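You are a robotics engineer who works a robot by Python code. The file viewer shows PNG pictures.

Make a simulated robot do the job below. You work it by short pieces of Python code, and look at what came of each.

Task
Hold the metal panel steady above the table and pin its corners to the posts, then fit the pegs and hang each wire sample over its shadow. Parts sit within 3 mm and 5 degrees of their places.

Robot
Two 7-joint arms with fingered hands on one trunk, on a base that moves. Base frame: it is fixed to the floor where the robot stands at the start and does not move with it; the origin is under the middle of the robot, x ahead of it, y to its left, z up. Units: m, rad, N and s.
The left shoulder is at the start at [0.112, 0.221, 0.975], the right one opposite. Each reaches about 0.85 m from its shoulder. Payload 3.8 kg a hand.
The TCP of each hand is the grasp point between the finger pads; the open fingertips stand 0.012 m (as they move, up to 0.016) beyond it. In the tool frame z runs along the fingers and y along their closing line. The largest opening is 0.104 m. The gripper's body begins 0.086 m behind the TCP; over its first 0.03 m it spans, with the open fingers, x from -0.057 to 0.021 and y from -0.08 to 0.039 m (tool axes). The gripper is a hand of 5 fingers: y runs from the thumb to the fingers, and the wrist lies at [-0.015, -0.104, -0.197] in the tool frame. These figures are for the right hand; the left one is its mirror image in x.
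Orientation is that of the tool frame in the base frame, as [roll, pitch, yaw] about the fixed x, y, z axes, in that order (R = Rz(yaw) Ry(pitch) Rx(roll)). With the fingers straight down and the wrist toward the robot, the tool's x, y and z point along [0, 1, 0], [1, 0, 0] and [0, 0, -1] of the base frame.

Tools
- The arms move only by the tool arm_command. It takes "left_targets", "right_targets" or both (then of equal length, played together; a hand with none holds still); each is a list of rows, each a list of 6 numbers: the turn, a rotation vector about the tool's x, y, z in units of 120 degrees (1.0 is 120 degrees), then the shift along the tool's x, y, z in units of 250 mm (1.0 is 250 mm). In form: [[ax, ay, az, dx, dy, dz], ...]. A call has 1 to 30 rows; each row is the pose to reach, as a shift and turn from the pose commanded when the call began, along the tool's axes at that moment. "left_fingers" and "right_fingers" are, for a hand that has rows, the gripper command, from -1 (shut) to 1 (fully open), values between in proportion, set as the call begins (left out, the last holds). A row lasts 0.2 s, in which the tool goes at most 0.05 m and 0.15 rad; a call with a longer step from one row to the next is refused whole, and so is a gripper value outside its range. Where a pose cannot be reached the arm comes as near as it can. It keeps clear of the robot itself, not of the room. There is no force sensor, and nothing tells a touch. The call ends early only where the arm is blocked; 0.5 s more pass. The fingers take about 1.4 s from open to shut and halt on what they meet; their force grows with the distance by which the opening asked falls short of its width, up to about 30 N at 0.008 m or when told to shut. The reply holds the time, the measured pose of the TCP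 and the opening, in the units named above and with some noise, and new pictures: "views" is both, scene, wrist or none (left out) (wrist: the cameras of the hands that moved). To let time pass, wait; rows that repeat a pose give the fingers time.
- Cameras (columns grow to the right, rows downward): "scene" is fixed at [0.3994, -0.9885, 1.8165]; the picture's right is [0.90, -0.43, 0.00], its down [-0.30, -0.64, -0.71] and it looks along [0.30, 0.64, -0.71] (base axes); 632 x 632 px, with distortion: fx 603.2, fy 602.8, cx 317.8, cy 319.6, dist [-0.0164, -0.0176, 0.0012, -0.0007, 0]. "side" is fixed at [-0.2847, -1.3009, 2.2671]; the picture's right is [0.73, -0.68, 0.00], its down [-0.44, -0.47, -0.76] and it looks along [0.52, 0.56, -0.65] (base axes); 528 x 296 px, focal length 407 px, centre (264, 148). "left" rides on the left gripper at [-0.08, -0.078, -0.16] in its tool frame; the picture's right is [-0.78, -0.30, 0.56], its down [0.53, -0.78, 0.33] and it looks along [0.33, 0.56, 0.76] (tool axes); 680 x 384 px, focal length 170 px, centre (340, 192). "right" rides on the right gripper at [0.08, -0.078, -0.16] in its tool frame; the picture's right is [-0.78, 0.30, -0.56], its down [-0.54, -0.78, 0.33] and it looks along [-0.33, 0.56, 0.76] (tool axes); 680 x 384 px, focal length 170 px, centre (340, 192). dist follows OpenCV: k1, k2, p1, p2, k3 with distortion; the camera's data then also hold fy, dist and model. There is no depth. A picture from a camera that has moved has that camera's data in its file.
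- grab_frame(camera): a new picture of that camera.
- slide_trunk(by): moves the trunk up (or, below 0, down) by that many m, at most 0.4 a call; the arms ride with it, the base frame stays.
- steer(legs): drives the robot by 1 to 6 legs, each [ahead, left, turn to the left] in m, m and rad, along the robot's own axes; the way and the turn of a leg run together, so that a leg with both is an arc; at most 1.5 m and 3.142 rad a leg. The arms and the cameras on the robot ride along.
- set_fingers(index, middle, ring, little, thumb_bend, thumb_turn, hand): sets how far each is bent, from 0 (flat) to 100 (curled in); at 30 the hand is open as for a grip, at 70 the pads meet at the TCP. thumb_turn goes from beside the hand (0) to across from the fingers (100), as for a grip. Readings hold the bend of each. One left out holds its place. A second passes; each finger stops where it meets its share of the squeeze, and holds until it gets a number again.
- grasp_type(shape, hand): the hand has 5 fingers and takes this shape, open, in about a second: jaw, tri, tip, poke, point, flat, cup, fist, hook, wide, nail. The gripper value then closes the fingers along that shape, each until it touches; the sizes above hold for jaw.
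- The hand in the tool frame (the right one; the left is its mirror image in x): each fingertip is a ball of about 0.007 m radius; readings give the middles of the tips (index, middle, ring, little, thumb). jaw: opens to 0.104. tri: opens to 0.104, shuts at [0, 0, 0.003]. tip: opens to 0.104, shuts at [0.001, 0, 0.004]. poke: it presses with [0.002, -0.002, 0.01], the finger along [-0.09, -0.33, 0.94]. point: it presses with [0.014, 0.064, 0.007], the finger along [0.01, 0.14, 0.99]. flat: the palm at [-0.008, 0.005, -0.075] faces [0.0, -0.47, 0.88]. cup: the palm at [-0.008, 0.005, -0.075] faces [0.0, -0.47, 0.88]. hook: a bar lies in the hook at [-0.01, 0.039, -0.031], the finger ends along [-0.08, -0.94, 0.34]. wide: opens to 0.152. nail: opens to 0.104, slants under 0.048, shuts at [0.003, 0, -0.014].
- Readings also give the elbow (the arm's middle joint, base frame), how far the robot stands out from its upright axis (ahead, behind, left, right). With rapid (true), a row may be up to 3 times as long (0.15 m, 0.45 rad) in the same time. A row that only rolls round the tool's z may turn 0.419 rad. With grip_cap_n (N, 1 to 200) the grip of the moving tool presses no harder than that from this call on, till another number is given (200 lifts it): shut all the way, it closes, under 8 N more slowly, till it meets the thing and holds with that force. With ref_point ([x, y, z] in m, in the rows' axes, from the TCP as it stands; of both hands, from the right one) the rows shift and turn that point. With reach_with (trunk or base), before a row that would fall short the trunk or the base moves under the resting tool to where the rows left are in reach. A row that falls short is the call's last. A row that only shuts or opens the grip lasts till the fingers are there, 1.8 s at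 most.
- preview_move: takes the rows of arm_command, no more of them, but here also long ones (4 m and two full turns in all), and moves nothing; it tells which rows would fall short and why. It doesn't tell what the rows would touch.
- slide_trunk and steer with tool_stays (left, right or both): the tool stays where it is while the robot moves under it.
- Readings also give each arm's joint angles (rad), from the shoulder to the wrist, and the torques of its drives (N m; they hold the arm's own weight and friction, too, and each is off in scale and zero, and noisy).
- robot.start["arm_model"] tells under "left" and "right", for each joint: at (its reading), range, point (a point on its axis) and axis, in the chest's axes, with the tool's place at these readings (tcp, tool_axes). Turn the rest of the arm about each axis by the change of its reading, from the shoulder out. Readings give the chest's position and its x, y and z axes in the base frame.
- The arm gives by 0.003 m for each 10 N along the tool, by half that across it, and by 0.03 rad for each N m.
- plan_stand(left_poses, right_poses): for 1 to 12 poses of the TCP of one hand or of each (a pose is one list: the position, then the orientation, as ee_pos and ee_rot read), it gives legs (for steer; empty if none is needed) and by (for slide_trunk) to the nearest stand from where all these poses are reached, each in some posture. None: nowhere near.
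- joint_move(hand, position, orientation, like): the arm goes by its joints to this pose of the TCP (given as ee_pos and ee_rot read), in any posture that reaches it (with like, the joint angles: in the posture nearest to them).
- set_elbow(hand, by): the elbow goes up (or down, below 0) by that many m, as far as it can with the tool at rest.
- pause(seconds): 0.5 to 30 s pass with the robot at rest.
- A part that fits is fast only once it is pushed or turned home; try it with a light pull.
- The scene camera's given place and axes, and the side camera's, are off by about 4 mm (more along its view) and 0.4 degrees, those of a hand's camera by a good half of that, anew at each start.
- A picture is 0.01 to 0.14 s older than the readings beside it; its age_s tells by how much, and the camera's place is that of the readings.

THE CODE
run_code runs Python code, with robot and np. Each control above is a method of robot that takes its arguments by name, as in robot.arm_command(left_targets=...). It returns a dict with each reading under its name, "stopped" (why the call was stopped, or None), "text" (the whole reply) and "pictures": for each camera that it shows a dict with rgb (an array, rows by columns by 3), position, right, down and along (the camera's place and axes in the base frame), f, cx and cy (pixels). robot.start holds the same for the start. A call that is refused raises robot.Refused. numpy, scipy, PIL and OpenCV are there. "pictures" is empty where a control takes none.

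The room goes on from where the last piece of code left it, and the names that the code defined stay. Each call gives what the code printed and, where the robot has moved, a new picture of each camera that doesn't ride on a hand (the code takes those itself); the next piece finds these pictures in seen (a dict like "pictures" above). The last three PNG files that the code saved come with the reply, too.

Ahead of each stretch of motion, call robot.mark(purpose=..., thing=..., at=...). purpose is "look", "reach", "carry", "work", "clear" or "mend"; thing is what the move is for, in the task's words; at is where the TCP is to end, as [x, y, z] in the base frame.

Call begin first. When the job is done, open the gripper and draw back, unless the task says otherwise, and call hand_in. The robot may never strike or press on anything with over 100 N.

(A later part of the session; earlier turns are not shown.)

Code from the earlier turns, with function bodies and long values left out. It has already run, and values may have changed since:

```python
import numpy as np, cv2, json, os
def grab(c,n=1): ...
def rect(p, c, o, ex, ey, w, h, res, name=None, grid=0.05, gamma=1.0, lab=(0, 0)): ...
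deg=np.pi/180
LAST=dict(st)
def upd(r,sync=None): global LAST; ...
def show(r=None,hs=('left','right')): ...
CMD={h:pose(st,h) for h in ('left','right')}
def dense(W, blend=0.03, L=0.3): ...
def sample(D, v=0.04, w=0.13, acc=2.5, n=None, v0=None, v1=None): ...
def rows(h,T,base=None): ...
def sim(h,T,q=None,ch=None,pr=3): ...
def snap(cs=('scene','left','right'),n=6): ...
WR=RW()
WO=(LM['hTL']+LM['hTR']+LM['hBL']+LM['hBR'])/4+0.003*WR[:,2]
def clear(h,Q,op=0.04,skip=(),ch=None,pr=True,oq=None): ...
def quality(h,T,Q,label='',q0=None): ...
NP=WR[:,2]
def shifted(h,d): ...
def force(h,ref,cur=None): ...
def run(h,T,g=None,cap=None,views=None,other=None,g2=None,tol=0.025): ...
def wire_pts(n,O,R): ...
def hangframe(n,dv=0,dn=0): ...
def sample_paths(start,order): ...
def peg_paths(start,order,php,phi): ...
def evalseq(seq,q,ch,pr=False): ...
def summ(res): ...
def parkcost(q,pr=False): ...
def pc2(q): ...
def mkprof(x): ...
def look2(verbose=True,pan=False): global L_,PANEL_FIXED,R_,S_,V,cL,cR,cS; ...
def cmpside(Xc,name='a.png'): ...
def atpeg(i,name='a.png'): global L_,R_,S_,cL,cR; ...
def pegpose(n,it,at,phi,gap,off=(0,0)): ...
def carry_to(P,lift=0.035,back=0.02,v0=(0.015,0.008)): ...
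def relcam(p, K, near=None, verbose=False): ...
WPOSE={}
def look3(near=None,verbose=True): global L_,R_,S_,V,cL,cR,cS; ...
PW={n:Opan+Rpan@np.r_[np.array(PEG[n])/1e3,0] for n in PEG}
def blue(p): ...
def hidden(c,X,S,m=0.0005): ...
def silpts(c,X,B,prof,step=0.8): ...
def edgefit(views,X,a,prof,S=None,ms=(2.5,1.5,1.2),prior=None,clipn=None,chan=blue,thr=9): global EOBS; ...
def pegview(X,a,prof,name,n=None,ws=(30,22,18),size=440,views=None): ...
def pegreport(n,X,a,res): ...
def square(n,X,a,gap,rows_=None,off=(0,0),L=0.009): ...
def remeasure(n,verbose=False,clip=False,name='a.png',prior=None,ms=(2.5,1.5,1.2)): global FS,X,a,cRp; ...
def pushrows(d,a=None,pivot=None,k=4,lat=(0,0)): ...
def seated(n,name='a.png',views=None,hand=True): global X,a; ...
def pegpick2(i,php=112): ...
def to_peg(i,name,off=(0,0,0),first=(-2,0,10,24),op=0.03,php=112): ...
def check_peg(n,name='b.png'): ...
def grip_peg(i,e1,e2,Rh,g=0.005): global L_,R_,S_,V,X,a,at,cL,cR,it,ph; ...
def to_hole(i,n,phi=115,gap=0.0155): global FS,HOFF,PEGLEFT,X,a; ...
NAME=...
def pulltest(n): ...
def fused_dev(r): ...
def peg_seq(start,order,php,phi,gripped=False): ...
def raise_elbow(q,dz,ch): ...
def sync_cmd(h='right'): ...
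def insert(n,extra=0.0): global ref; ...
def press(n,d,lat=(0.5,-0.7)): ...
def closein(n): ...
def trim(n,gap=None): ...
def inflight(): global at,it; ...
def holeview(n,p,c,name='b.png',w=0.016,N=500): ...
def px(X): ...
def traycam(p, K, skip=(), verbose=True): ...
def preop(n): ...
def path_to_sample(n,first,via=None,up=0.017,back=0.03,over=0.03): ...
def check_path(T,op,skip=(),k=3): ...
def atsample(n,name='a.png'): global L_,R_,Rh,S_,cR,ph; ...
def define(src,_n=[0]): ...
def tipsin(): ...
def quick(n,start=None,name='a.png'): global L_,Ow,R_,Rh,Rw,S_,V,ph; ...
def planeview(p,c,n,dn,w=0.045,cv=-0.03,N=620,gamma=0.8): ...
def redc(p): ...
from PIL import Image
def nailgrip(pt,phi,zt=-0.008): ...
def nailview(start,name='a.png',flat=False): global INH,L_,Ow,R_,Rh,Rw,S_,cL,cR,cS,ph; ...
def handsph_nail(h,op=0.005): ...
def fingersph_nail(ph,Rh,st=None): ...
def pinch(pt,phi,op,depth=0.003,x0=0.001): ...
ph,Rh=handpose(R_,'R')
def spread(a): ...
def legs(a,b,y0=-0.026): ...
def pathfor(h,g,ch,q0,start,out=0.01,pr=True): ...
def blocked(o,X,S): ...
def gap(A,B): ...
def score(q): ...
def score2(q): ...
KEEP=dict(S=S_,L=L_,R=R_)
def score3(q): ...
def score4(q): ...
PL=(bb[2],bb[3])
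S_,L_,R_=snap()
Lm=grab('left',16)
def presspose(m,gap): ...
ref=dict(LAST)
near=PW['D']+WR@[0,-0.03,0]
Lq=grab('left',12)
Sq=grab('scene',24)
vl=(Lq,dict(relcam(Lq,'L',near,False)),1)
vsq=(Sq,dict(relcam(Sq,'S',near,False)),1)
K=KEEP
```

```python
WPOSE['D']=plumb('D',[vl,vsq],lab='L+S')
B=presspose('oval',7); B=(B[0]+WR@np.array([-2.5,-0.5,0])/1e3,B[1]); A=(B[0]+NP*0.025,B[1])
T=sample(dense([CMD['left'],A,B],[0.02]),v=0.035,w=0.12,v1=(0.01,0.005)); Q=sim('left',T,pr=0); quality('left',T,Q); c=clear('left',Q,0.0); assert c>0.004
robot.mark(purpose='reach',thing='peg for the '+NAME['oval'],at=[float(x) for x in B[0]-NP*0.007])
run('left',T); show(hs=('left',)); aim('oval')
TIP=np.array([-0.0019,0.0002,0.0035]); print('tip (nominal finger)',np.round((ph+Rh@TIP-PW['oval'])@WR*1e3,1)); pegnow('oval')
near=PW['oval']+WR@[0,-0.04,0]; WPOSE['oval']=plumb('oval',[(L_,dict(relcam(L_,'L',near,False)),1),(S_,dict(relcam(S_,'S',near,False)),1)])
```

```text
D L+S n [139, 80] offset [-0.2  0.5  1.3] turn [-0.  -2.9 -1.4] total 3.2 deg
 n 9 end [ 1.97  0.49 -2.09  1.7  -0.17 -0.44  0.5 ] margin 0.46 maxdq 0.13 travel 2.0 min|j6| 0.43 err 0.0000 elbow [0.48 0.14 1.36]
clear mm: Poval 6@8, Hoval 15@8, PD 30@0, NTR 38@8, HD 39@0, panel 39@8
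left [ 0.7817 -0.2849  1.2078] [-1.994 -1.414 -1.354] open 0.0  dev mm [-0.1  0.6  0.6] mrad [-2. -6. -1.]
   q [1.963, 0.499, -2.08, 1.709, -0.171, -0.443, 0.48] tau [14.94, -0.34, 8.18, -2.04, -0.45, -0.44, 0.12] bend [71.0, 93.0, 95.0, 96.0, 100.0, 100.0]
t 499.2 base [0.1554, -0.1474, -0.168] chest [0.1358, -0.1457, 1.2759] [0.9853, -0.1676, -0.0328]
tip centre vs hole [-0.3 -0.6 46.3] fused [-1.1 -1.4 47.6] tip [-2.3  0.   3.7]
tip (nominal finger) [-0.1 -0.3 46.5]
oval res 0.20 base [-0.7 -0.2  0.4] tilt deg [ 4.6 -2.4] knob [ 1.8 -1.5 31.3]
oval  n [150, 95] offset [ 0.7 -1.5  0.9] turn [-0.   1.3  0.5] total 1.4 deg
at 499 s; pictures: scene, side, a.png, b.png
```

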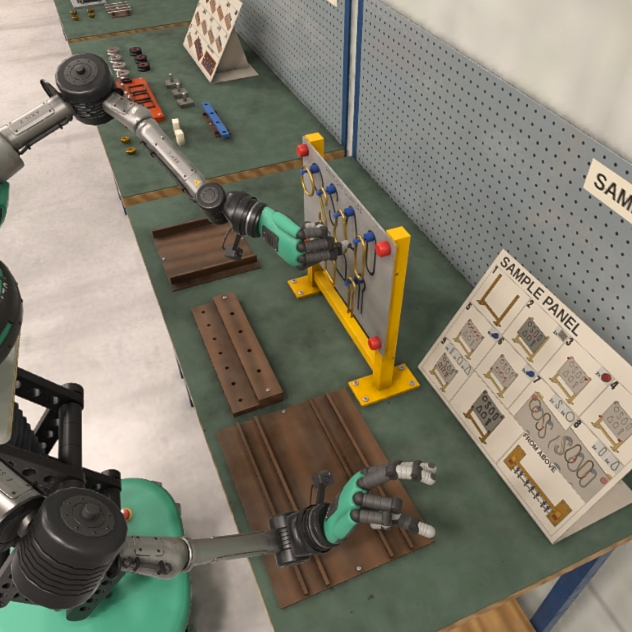

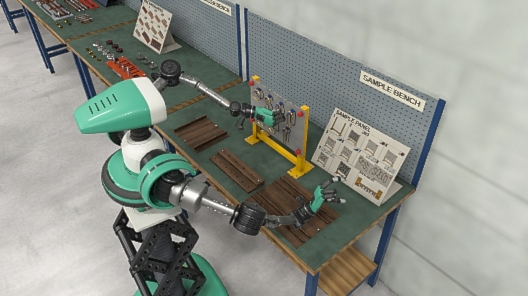

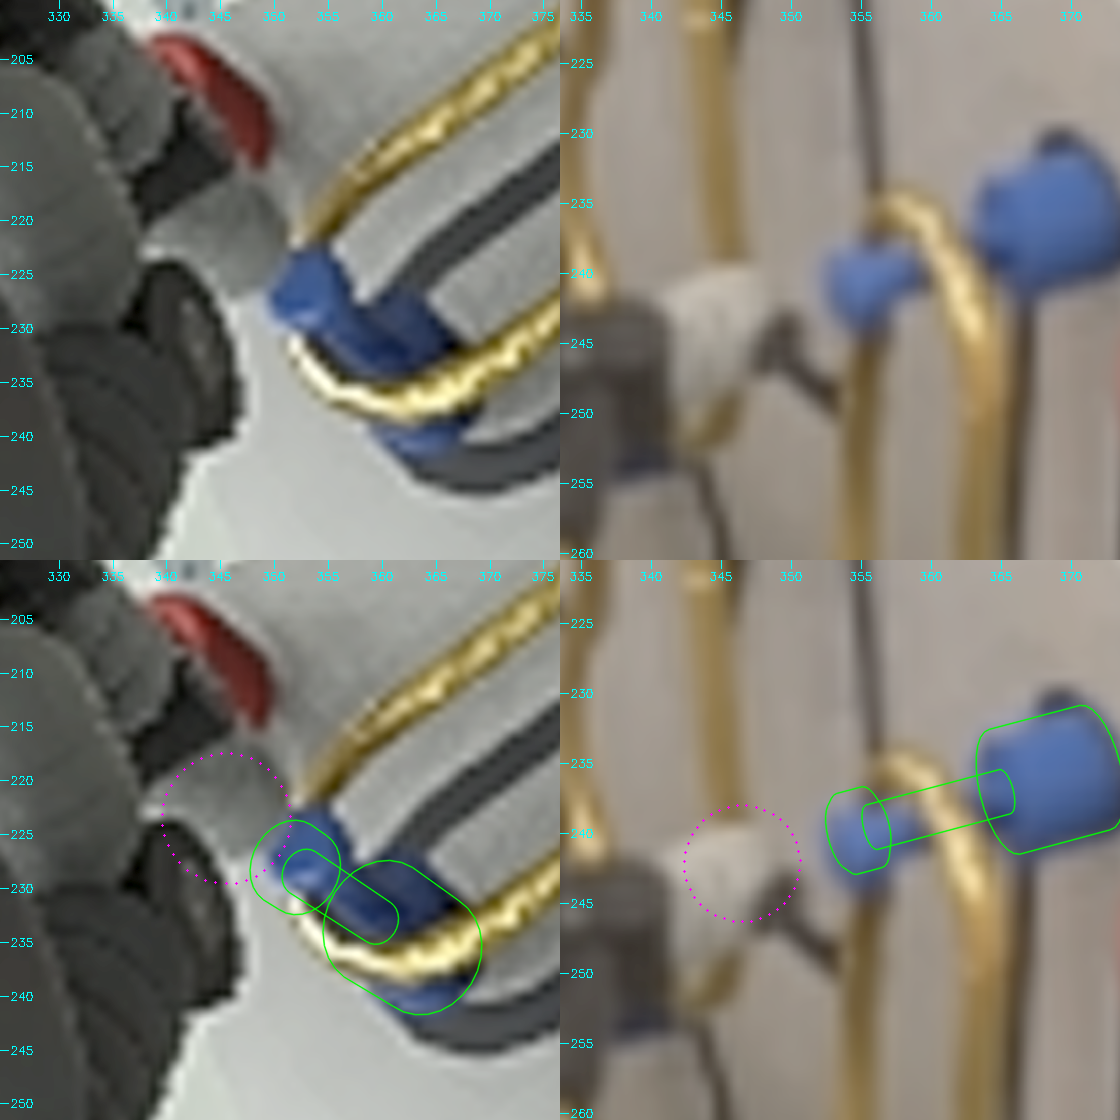

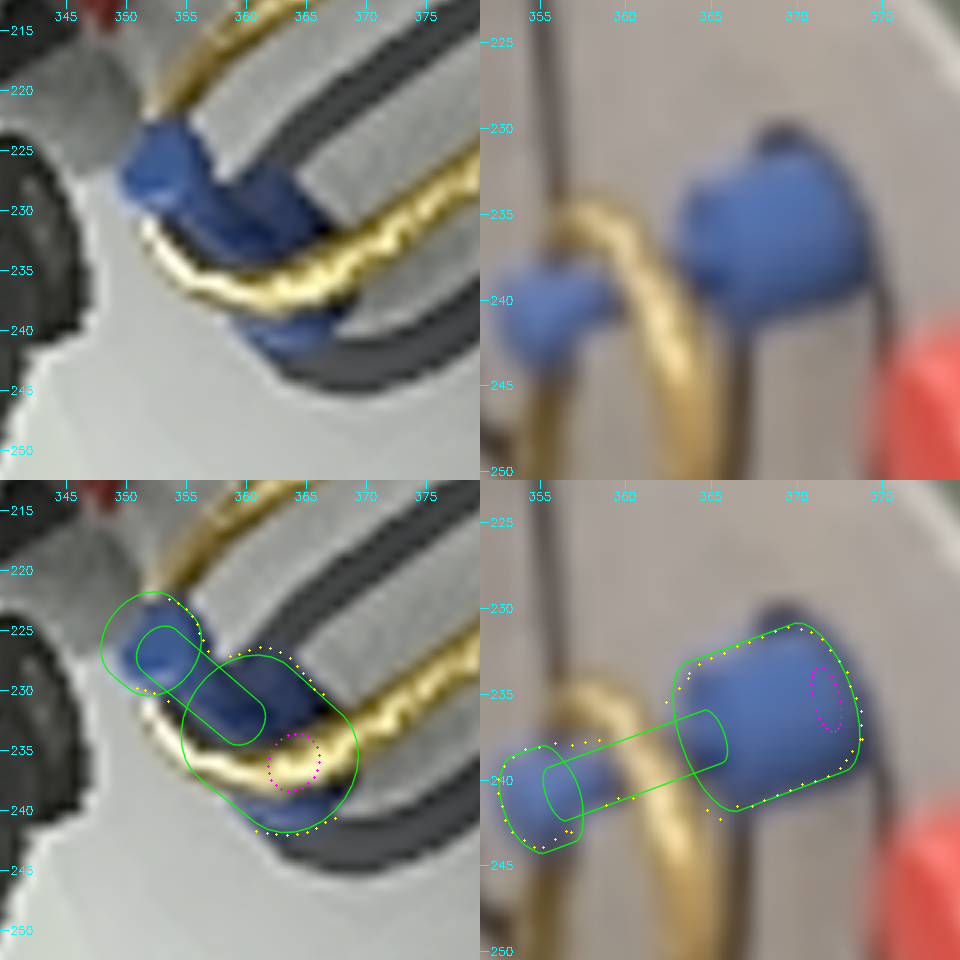

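```python
ref=dict(LAST)
robot.mark(purpose='work',thing='peg for the '+NAME['oval']+' (press home)',at=[float(x) for x in shifted('left',(0,1.4,-11.8))[0]])
run('left',[shifted('left',d) for d in ((0.4,-0.5,-2.5),(0.5,-0.6,-5.3),(0.5,-0.6,-7.2),(0.45,-0.4,-8.7),(0.2,0.6,-10.4),(0.0,1.4,-11.8))])
print('F',np.round(force('left',ref),1)); show(hs=('left',)); aim('oval'); pegnow('oval')
```

```text
F [-0.9  0.3 -4. ]
left [ 0.7912 -0.2877  1.2079] [-2.001 -1.412 -1.349] open 0.0  dev mm [-2.3 -1.7 -0.7] mrad [-0. -4. -3.]
   q [1.948, 0.487, -2.068, 1.663, -0.18, -0.41, 0.482] tau [15.7, 1.21, 7.65, -4.06, -0.35, -1.14, 0.02] bend [71.0, 93.0, 95.0, 96.0, 100.0, 100.0]
t 500.6 base [0.1554, -0.1474, -0.168] chest [0.1351, -0.1449, 1.2773] [0.9853, -0.1677, -0.0319]
tip centre vs hole [-1.8  0.3 39.5] fused [-2.  0. 40.] tip [-2.9 -2.1  1.7]
oval res 0.24 base [-1.7 -0.1  0.2] tilt deg [5.9 1.1] knob [ 1.5  0.4 31.1]
at 501 s; pictures: scene, side, a.png, b.png
```

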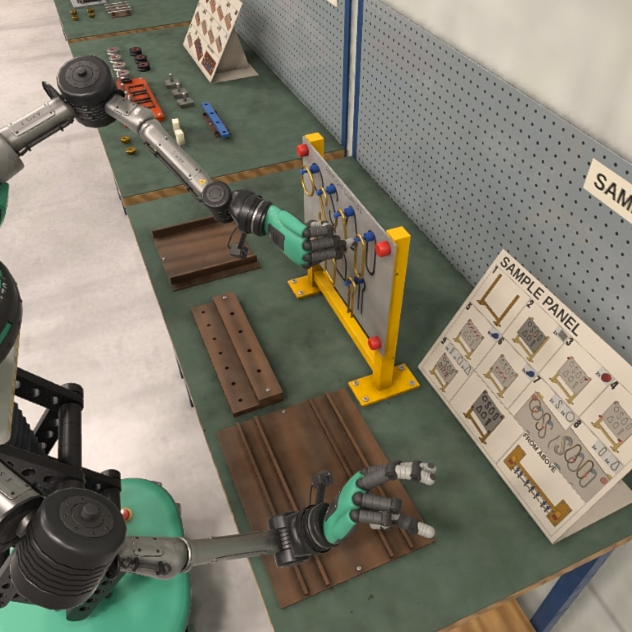

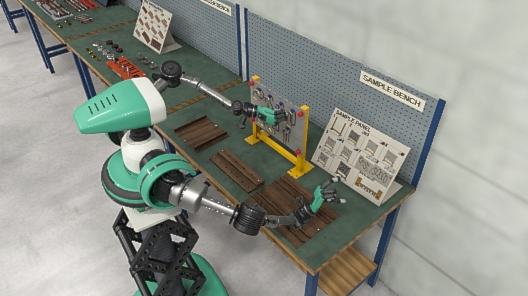

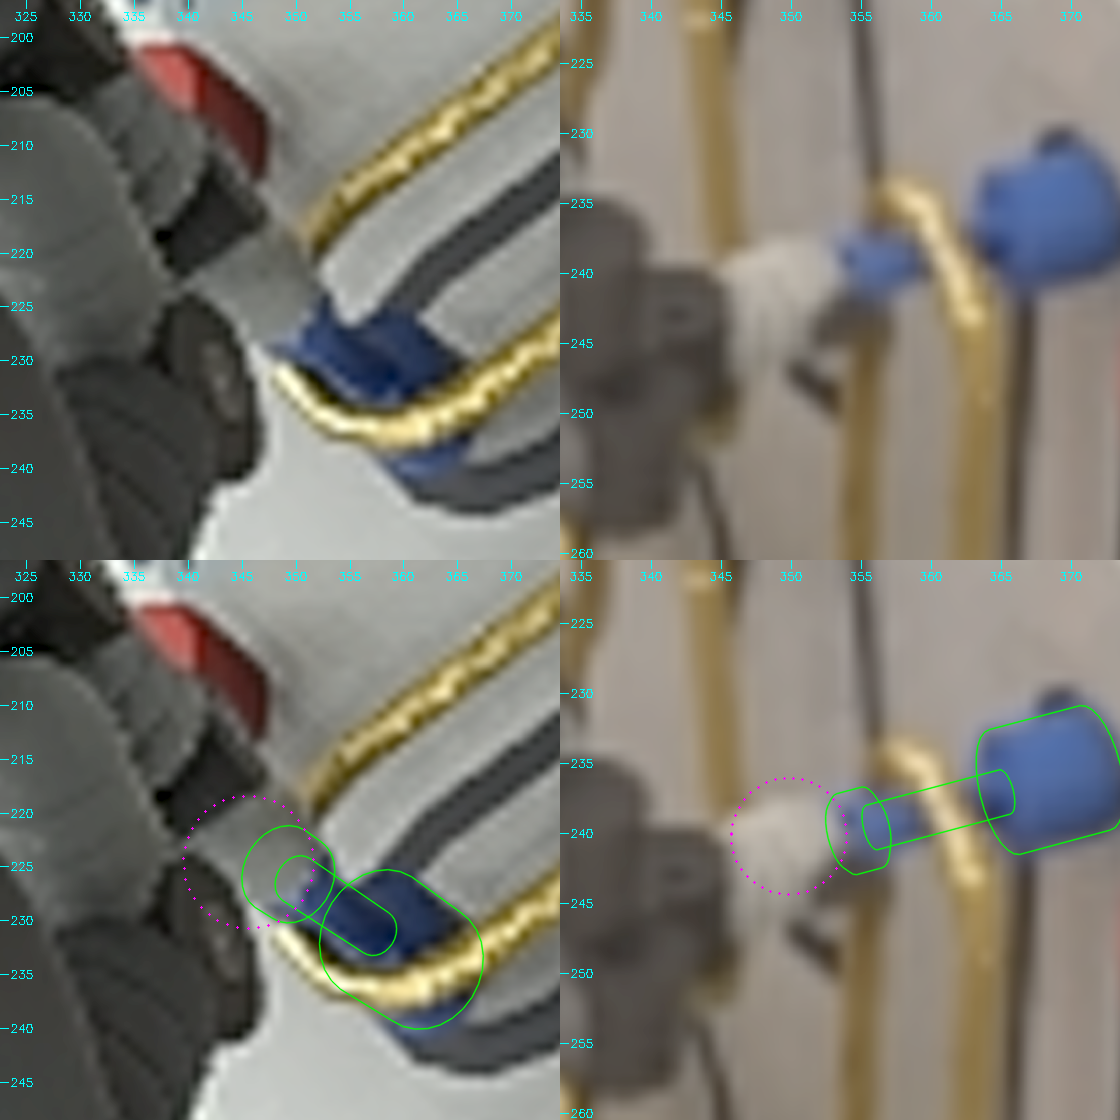

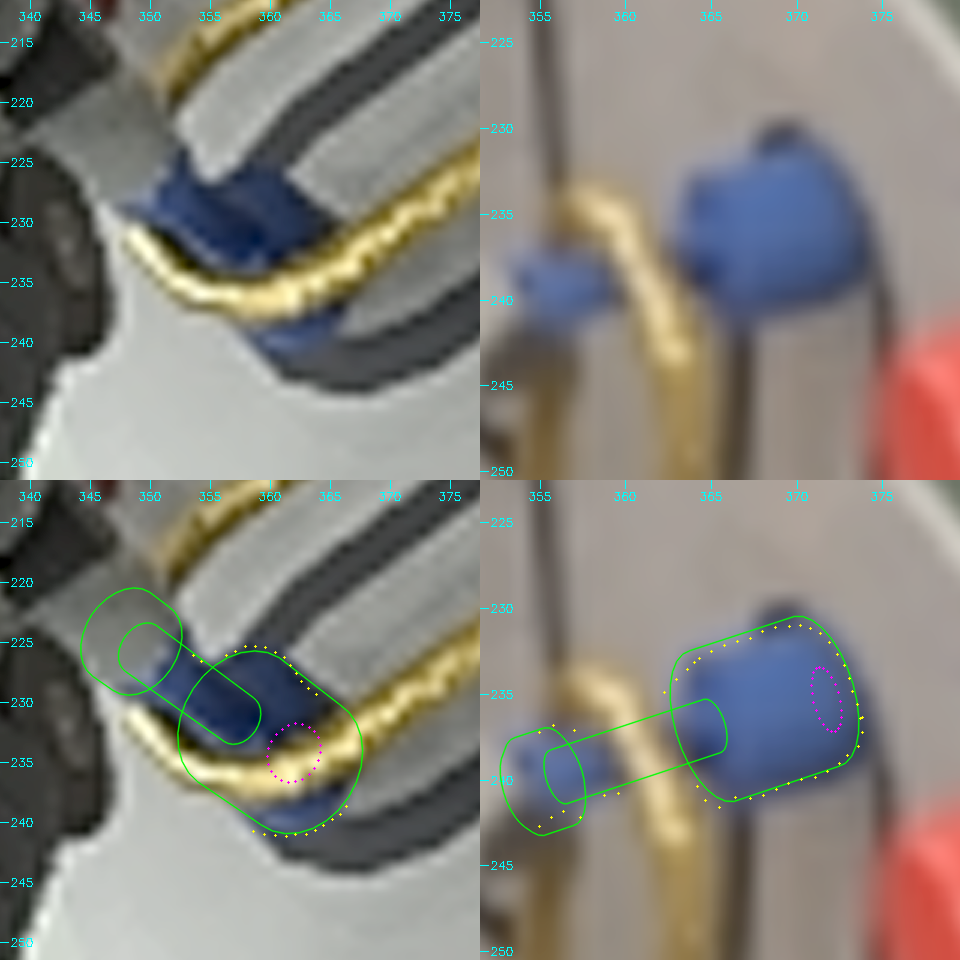

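```python
robot.mark(purpose='clear',thing='peg for the '+NAME['oval'],at=[float(x) for x in shifted('left',(0,0,36))[0]])
run('left',[shifted('left',(0,0,d)) for d in (2.5,6,15,29,36)])
aim('oval',name='c.png'); pegnow('oval',hand=True)
near=PW['oval']+WR@[0,-0.04,0]; vs=[(L_,dict(relcam(L_,'L',near,False)),1),(S_,dict(relcam(S_,'S',near,False)),1)]; O,R=WPOSE['oval']; WPOSE['oval']=plumb('oval',vs,start=(O+WR@[-0.0005,0.001,0],R)); eview(vs,'oval',*WPOSE['oval'],'a.png')
```

```text
tip centre vs hole [-1.1  1.4 73.4] fused [-1.   1.2 73.9] tip [-2.  -0.3  3. ]
oval res 0.20 base [0.  0.3 0.5] tilt deg [-1.7 -1.1] knob [-0.9 -0.3 31.4]
oval  n [149, 103] offset [0.1 0.4 0.7] turn [-0.  -0.5  0.4] total 0.7 deg
at 502 s; pictures: scene, side, c.png, b.png, a.png
```

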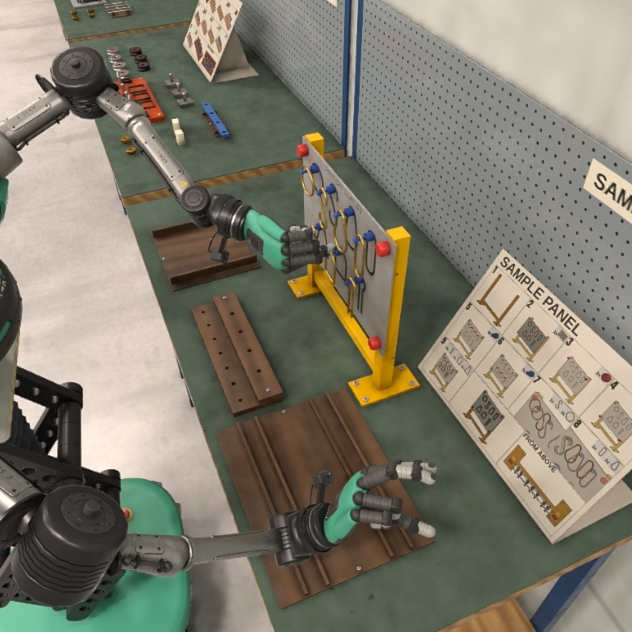

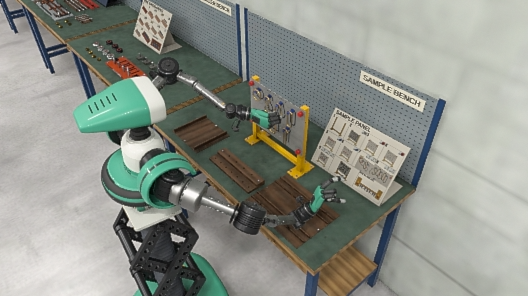

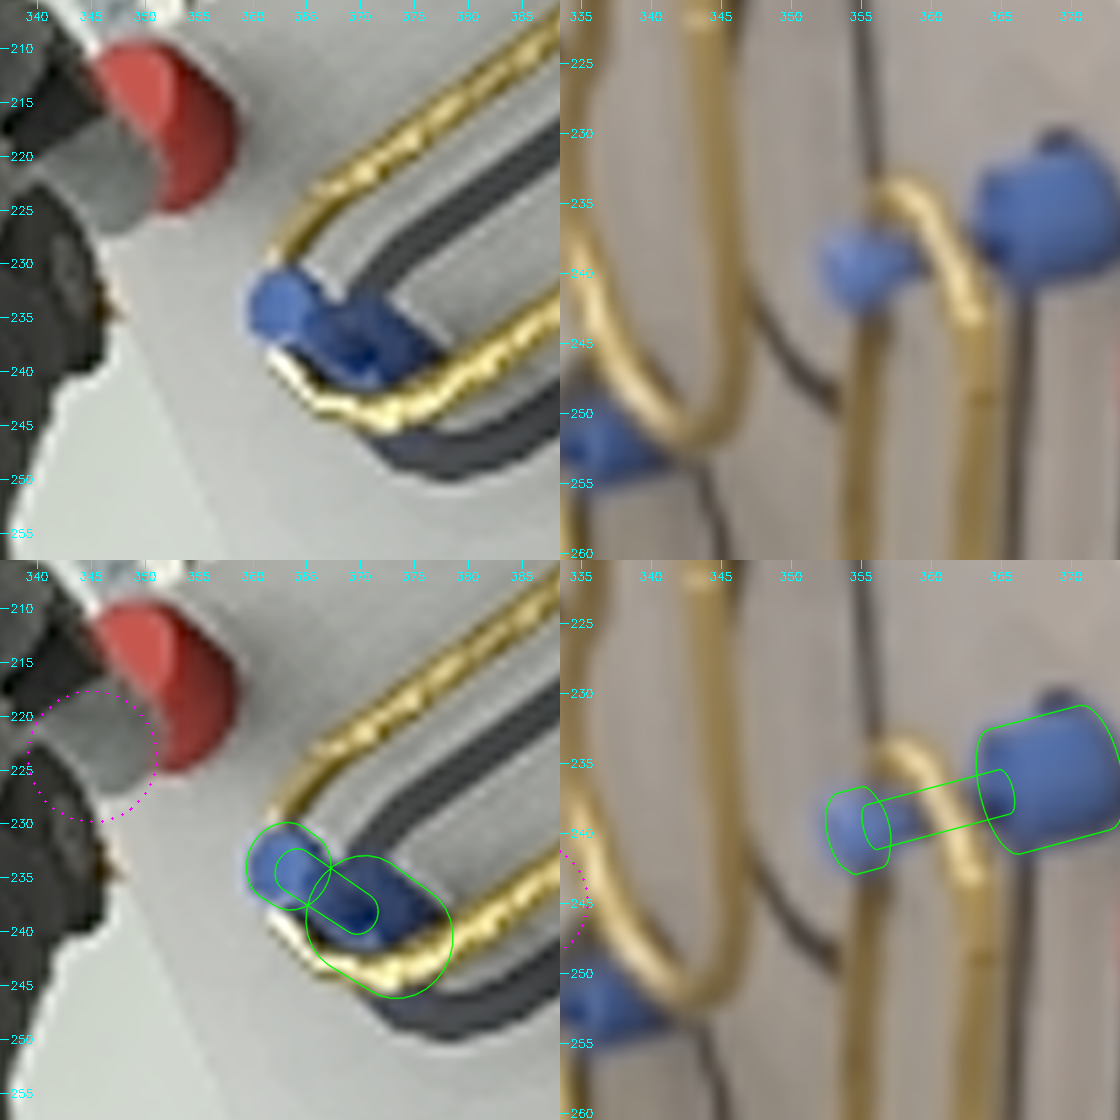

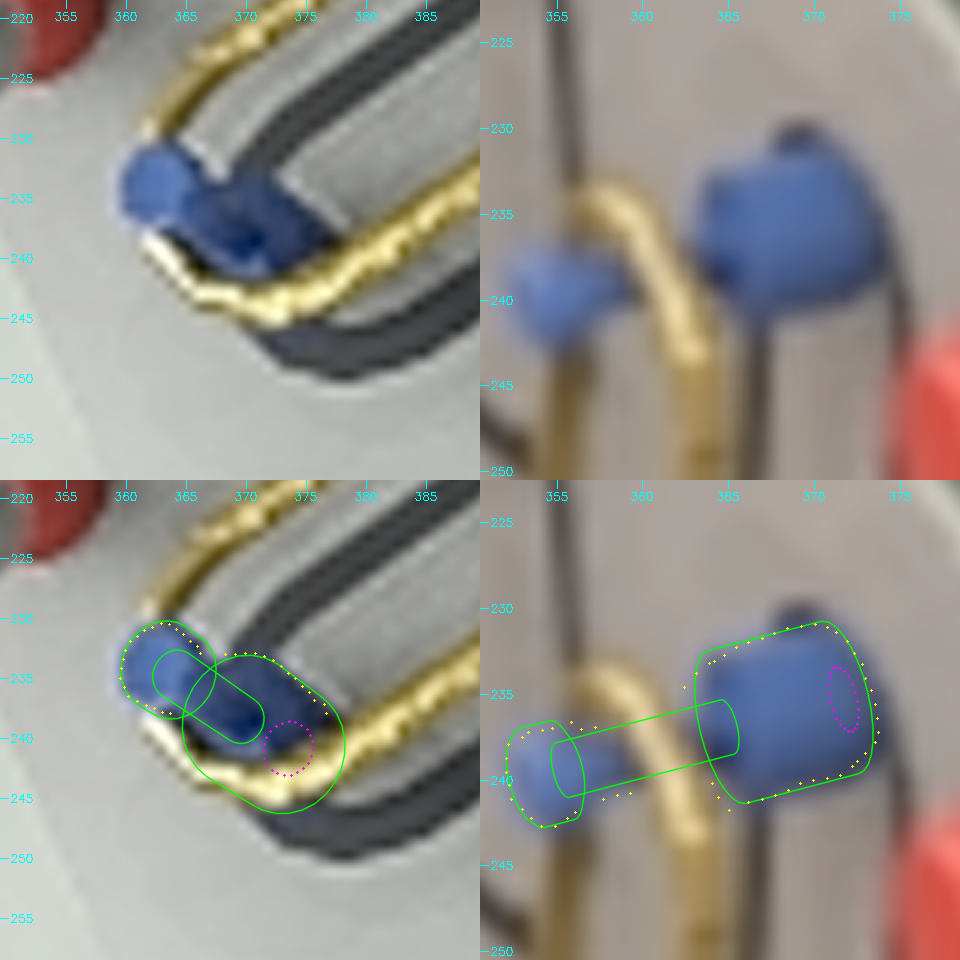

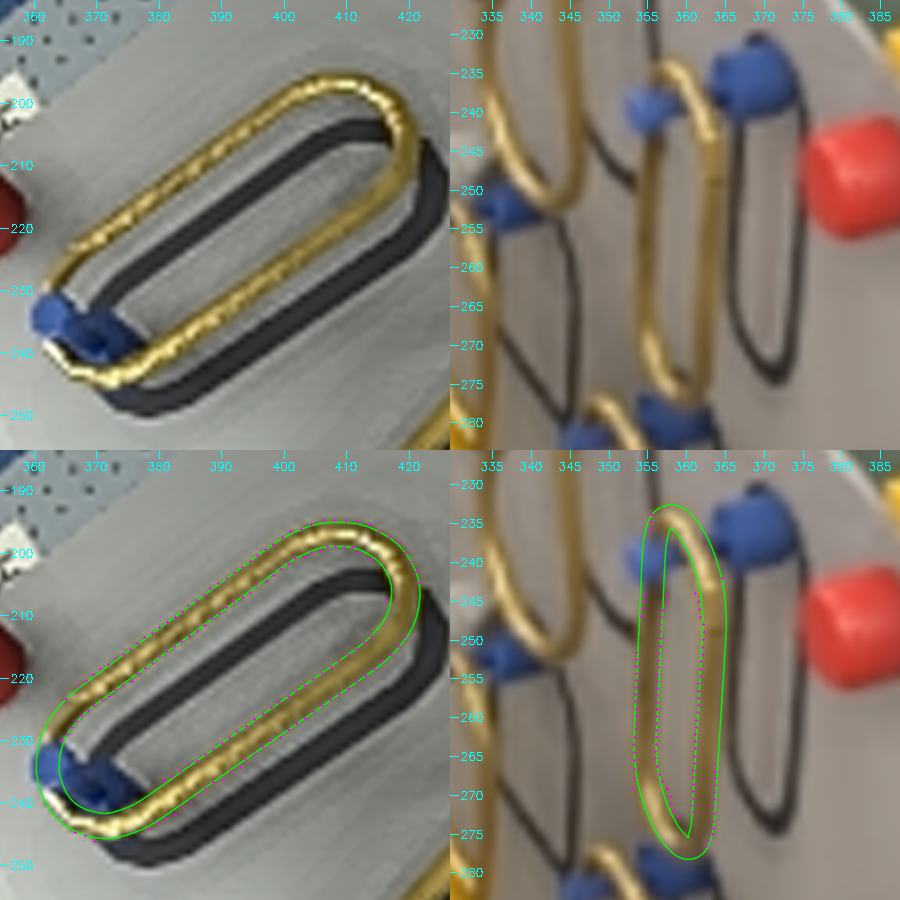

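```python
PF=(PL[0]+NP*0.025+[0,0,0.01],PL[1]); st=CMD['left']
T=sample(dense([st,(st[0]+NP*0.04,st[1]),PF],[0.03]),v=0.04,w=0.12); Q=sim('left',T,pr=0); quality('left',T,Q); c=clear('left',Q,0.0); clear('left',Q[-1:],0.104)
assert robot.preview_move(left_targets=rows('left',T))['text'].startswith('every row') and c>0.02
robot.mark(purpose='clear',thing='sample panel',at=[float(x) for x in PF[0]])
run('left',T); upd(robot.grasp_type(shape='jaw',hand='left')); show()
S_,L_,R_=snap(n=10)
for m in ['ring','S','pear','oval','tri','D','cotter']:
    near=PW[m]+WR@[0,-0.03,0]; WPOSE[m]=plumb(m,[(L_,dict(relcam(L_,'L',near,False)),1),(S_,dict(relcam(S_,'S',near,False)),1)])
for m in ['ring','S','pear','oval','tri','D','cotter']: pegnow(m,'a.png' if m=='tri' else None,hand=False)
im=rect(L_,dict(relcam(L_,'L',None,False)),WO+WR@[-0.2,0.14,0.021],WR[:,0],-WR[:,1],0.4,0.28,0.0004,None,grid=0,gamma=0.85).copy()
for m in WPOSE:
    Q=(wire_pts(m,*hangframe(m))-WO)@WR; cv2.polylines(im,[np.round(np.c_[Q[:,0]+0.2,0.14-Q[:,1]]/0.0004*16).astype(np.int32)],False,(255,0,255),1,cv2.LINE_AA,4)
Image.fromarray(im).save('b.png')
```

```text
n 8 end [ 1.77  0.97 -2.25  2.21 -0.96 -0.81  0.51] margin 0.31 maxdq 0.19 travel 2.5 min|j6| 0.53 err 0.0000 elbow [0.43 0.26 1.29]
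clear mm: Poval 37@0, Hoval 46@0, Hpear 61@0, NTR 63@0, panel 70@0, Ppear 71@0
clear mm: PS 125@0, HS 125@0, Hring 127@0, Ptri 131@0, Pring 132@0, Pcotter 134@0
left [ 0.6719 -0.156   1.1466] [-0.648 -1.253 -2.678] open 0.0965  dev mm [0.5 1.6 0.3] mrad [-2.  3.  2.]
   q [1.672, 1.025, -2.14, 2.217, -0.963, -0.752, 0.463] tau [10.66, -0.34, 6.97, 2.39, -0.64, -0.71, 0.1] bend [33.0, 34.0, 37.0, 41.0, 34.0, 97.0]
right [ 0.6916 -0.6951  1.1053] [1.422 0.152 0.858] open 0.0987  dev mm [ 0.8  1.  -0.8] mrad [-1. -1.  1.]
   q [1.241, 0.899, -1.983, 1.176, -1.045, -1.634, 2.424] tau [14.21, 3.26, 5.37, -1.56, -0.37, -0.78, -0.04] bend [33.0, 32.0, 95.0, 96.0, 31.0, 97.0]
t 505.2 base [0.1555, -0.1474, -0.166] chest [0.1351, -0.1453, 1.2782] [0.9853, -0.1675, -0.032]
ring  n [95, 62] offset [ 0.9  1.  -0.5] turn [-0.  2.  0.] total 2.0 deg
S  n [82, 88] offset [0.9 0.1 0.9] turn [-0.  -1.8 -0.5] total 1.8 deg
pear  n [123, 121] offset [ 0.1 -0.4 -0.2] turn [0.  0.5 0.4] total 0.6 deg
oval  n [86, 104] offset [-1.3  0.2  0.1] turn [-0.   0.5  0.9] total 1.0 deg
tri  n [82, 86] offset [ 0.4  0.3 -0.1] turn [ 0.  -1.9 -0.3] total 1.9 deg
D  n [123, 86] offset [-0.   0.3  1.2] turn [-0.  -3.1 -1.7] total 3.5 deg
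cotter  n [108, 72] offset [ 0.3 -1.9 -0.2] turn [ 0.   1.3 -0.2] total 1.3 deg
ring res 0.21 base [-0.1  1.4  0.2] tilt deg [ 1.1 -2.9] knob [ 0.4 -0.1 31.1]
S res 0.25 base [-1.   0.   0.3] tilt deg [ 2.6 -0.9] knob [ 0.4 -0.5 31.3]
pear res 0.16 base [-0.9 -0.   0.1] tilt deg [ 1.4 -0.5] knob [-0.1 -0.3 31.1]
oval res 0.24 base [-0.  -0.1  0.5] tilt deg [0.7 1.2] knob [ 0.3  0.6 31.5]
tri res 0.17 base [0.2 0.3 0.9] tilt deg [ 0.6 -4.1] knob [ 0.5 -1.9 31.8]
D res 0.16 base [ 0.  -0.6  0.3] tilt deg [-0.5 -0.7] knob [-0.3 -1.  31.3]
cotter res 0.23 base [-0.  -0.  -0.2] tilt deg [-0.1 -2.2] knob [-0.  -1.2 30.7]
at 506 s; pictures: scene, side, a.png, b.png
```

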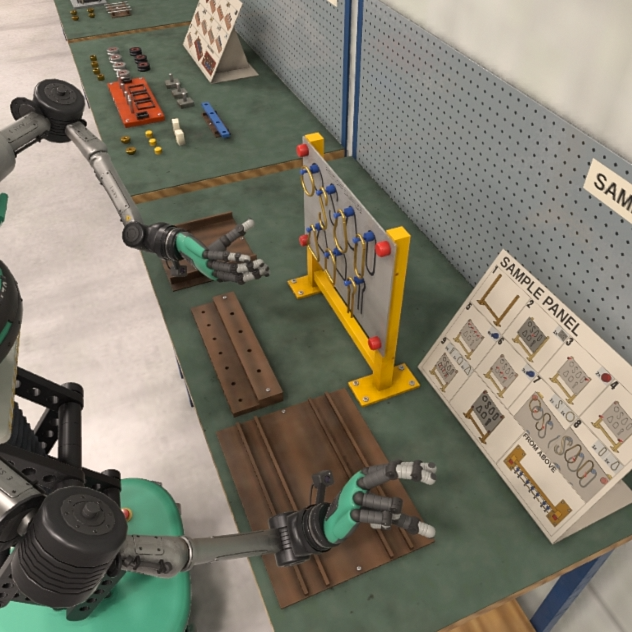

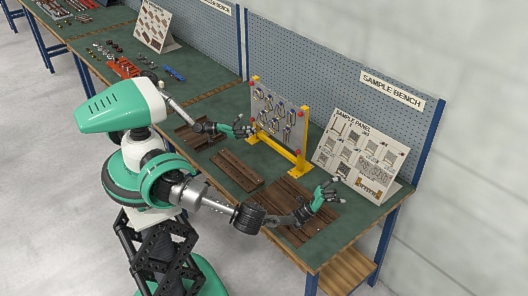

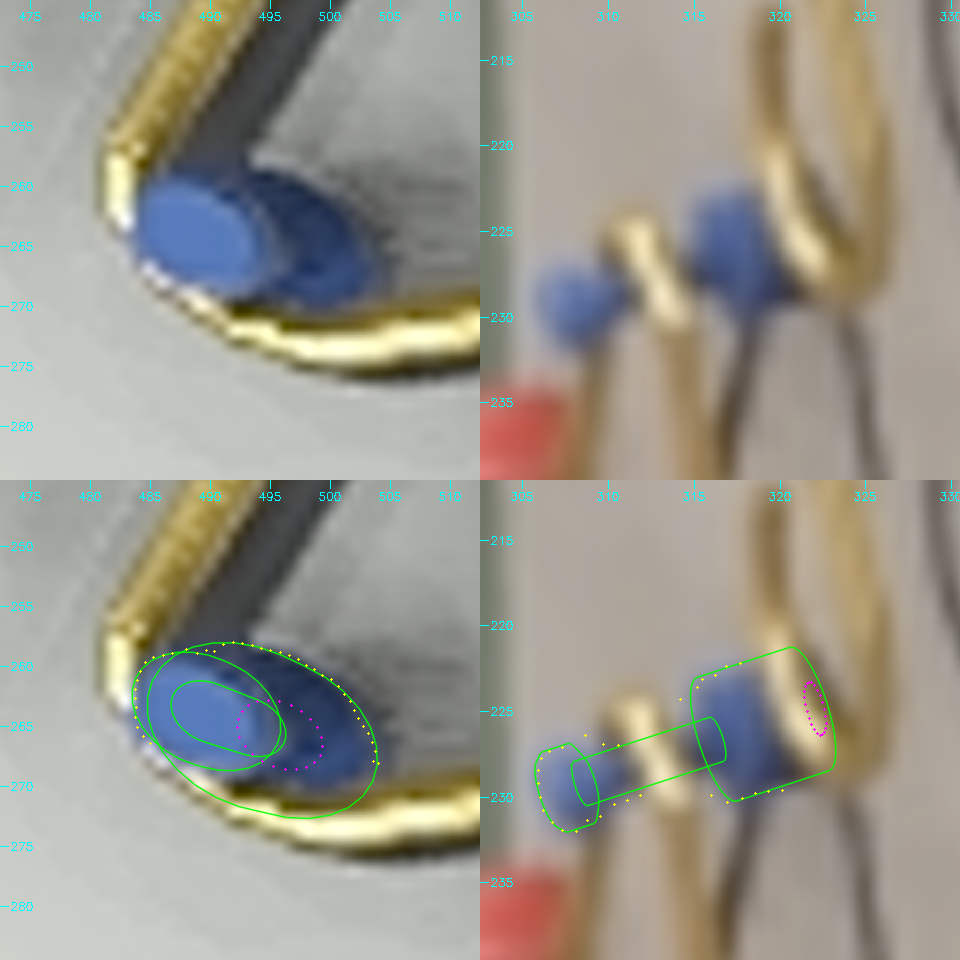

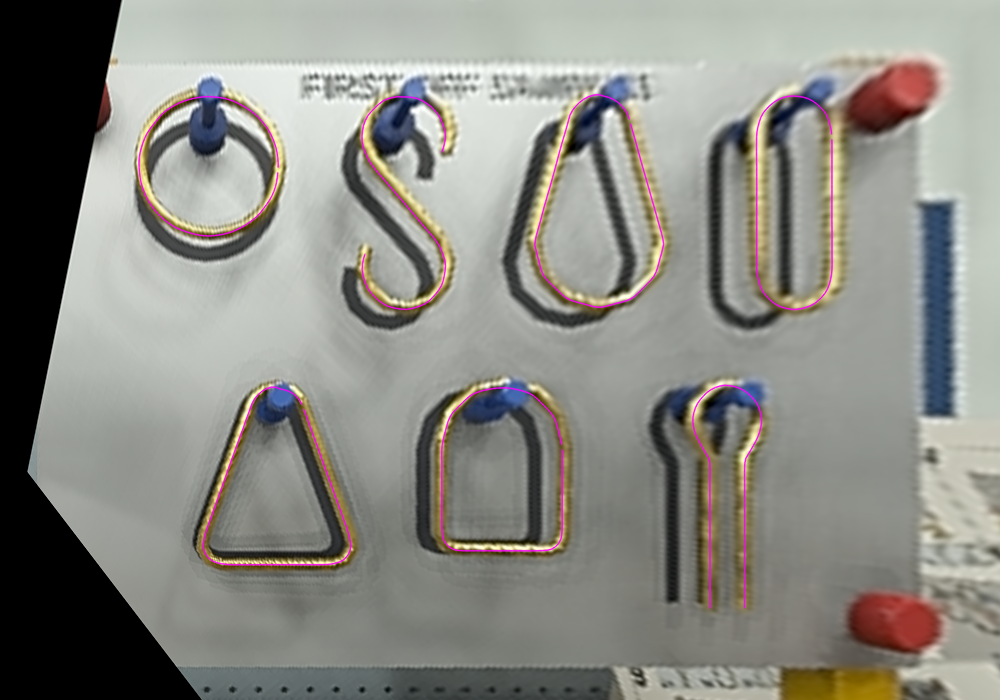

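```python
m='tri'; c=dict(relcam(L_,'L',PW[m],False)); w=0.012; N=480; tl=[]
for n0,r_ in ((0.0341,0.0041),(0.0005,0.0076)):
    im=rect(L_,c,PW[m]+WR@[-w,w,n0],WR[:,0],-WR[:,1],2*w,2*w,2*w/N,None,grid=0,gamma=1.0)[:N-1,:N-1].copy(); f=lambda u,v:(int((u+w)/(2*w)*N),int((w-v)/(2*w)*N))
    if n0>0.03:
        g=im.astype(float); mk=((g[...,2]>150)&(g[...,2]-g[...,0]>60)).astype(np.uint8); k,lab,stt,cen=cv2.connectedComponentsWithStats(mk); j=1+stt[1:,4].argmax()
        ce=np.array([(cen[j][0]+.5)*2*w/N-w,w-(cen[j][1]+.5)*2*w/N]); print('knob face centre mm',np.round(ce*1e3,2),'radius %.1f'%(np.sqrt(stt[j,4]/np.pi)*2*w/N*1e3),'tilt about the hole %.1f deg'%(np.linalg.norm(ce)/0.0341/deg))
        cv2.circle(im,f(*ce),int(r_/(2*w)*N),(0,255,0),1)
    cv2.circle(im,f(0,0),int(r_/(2*w)*N),(255,0,255),1); tl.append(im)
Image.fromarray(np.hstack(tl)).save('a.png')
```

```text
knob face centre mm [ 0.2  -1.52] radius 3.6 tilt about the hole 2.6 deg
at 506 s; pictures: a.png
```

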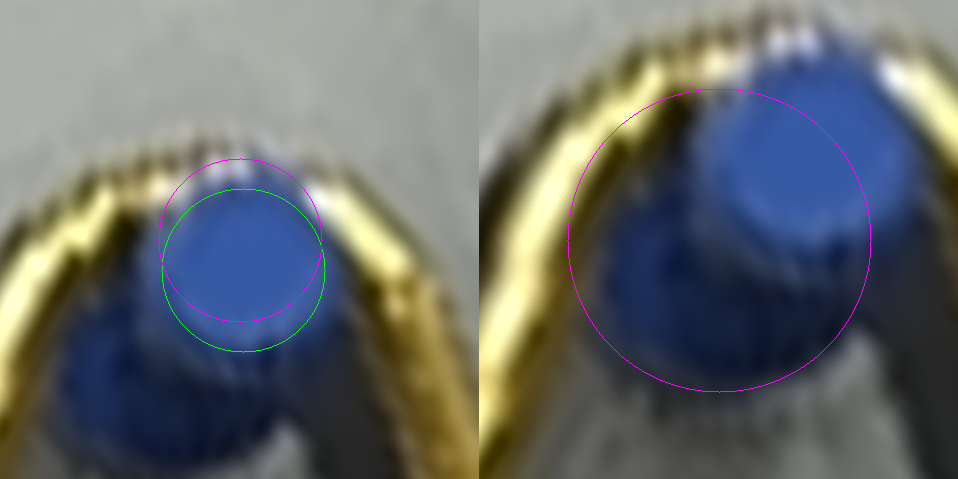

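Request:
hand_in()

```text
Handed in.
```

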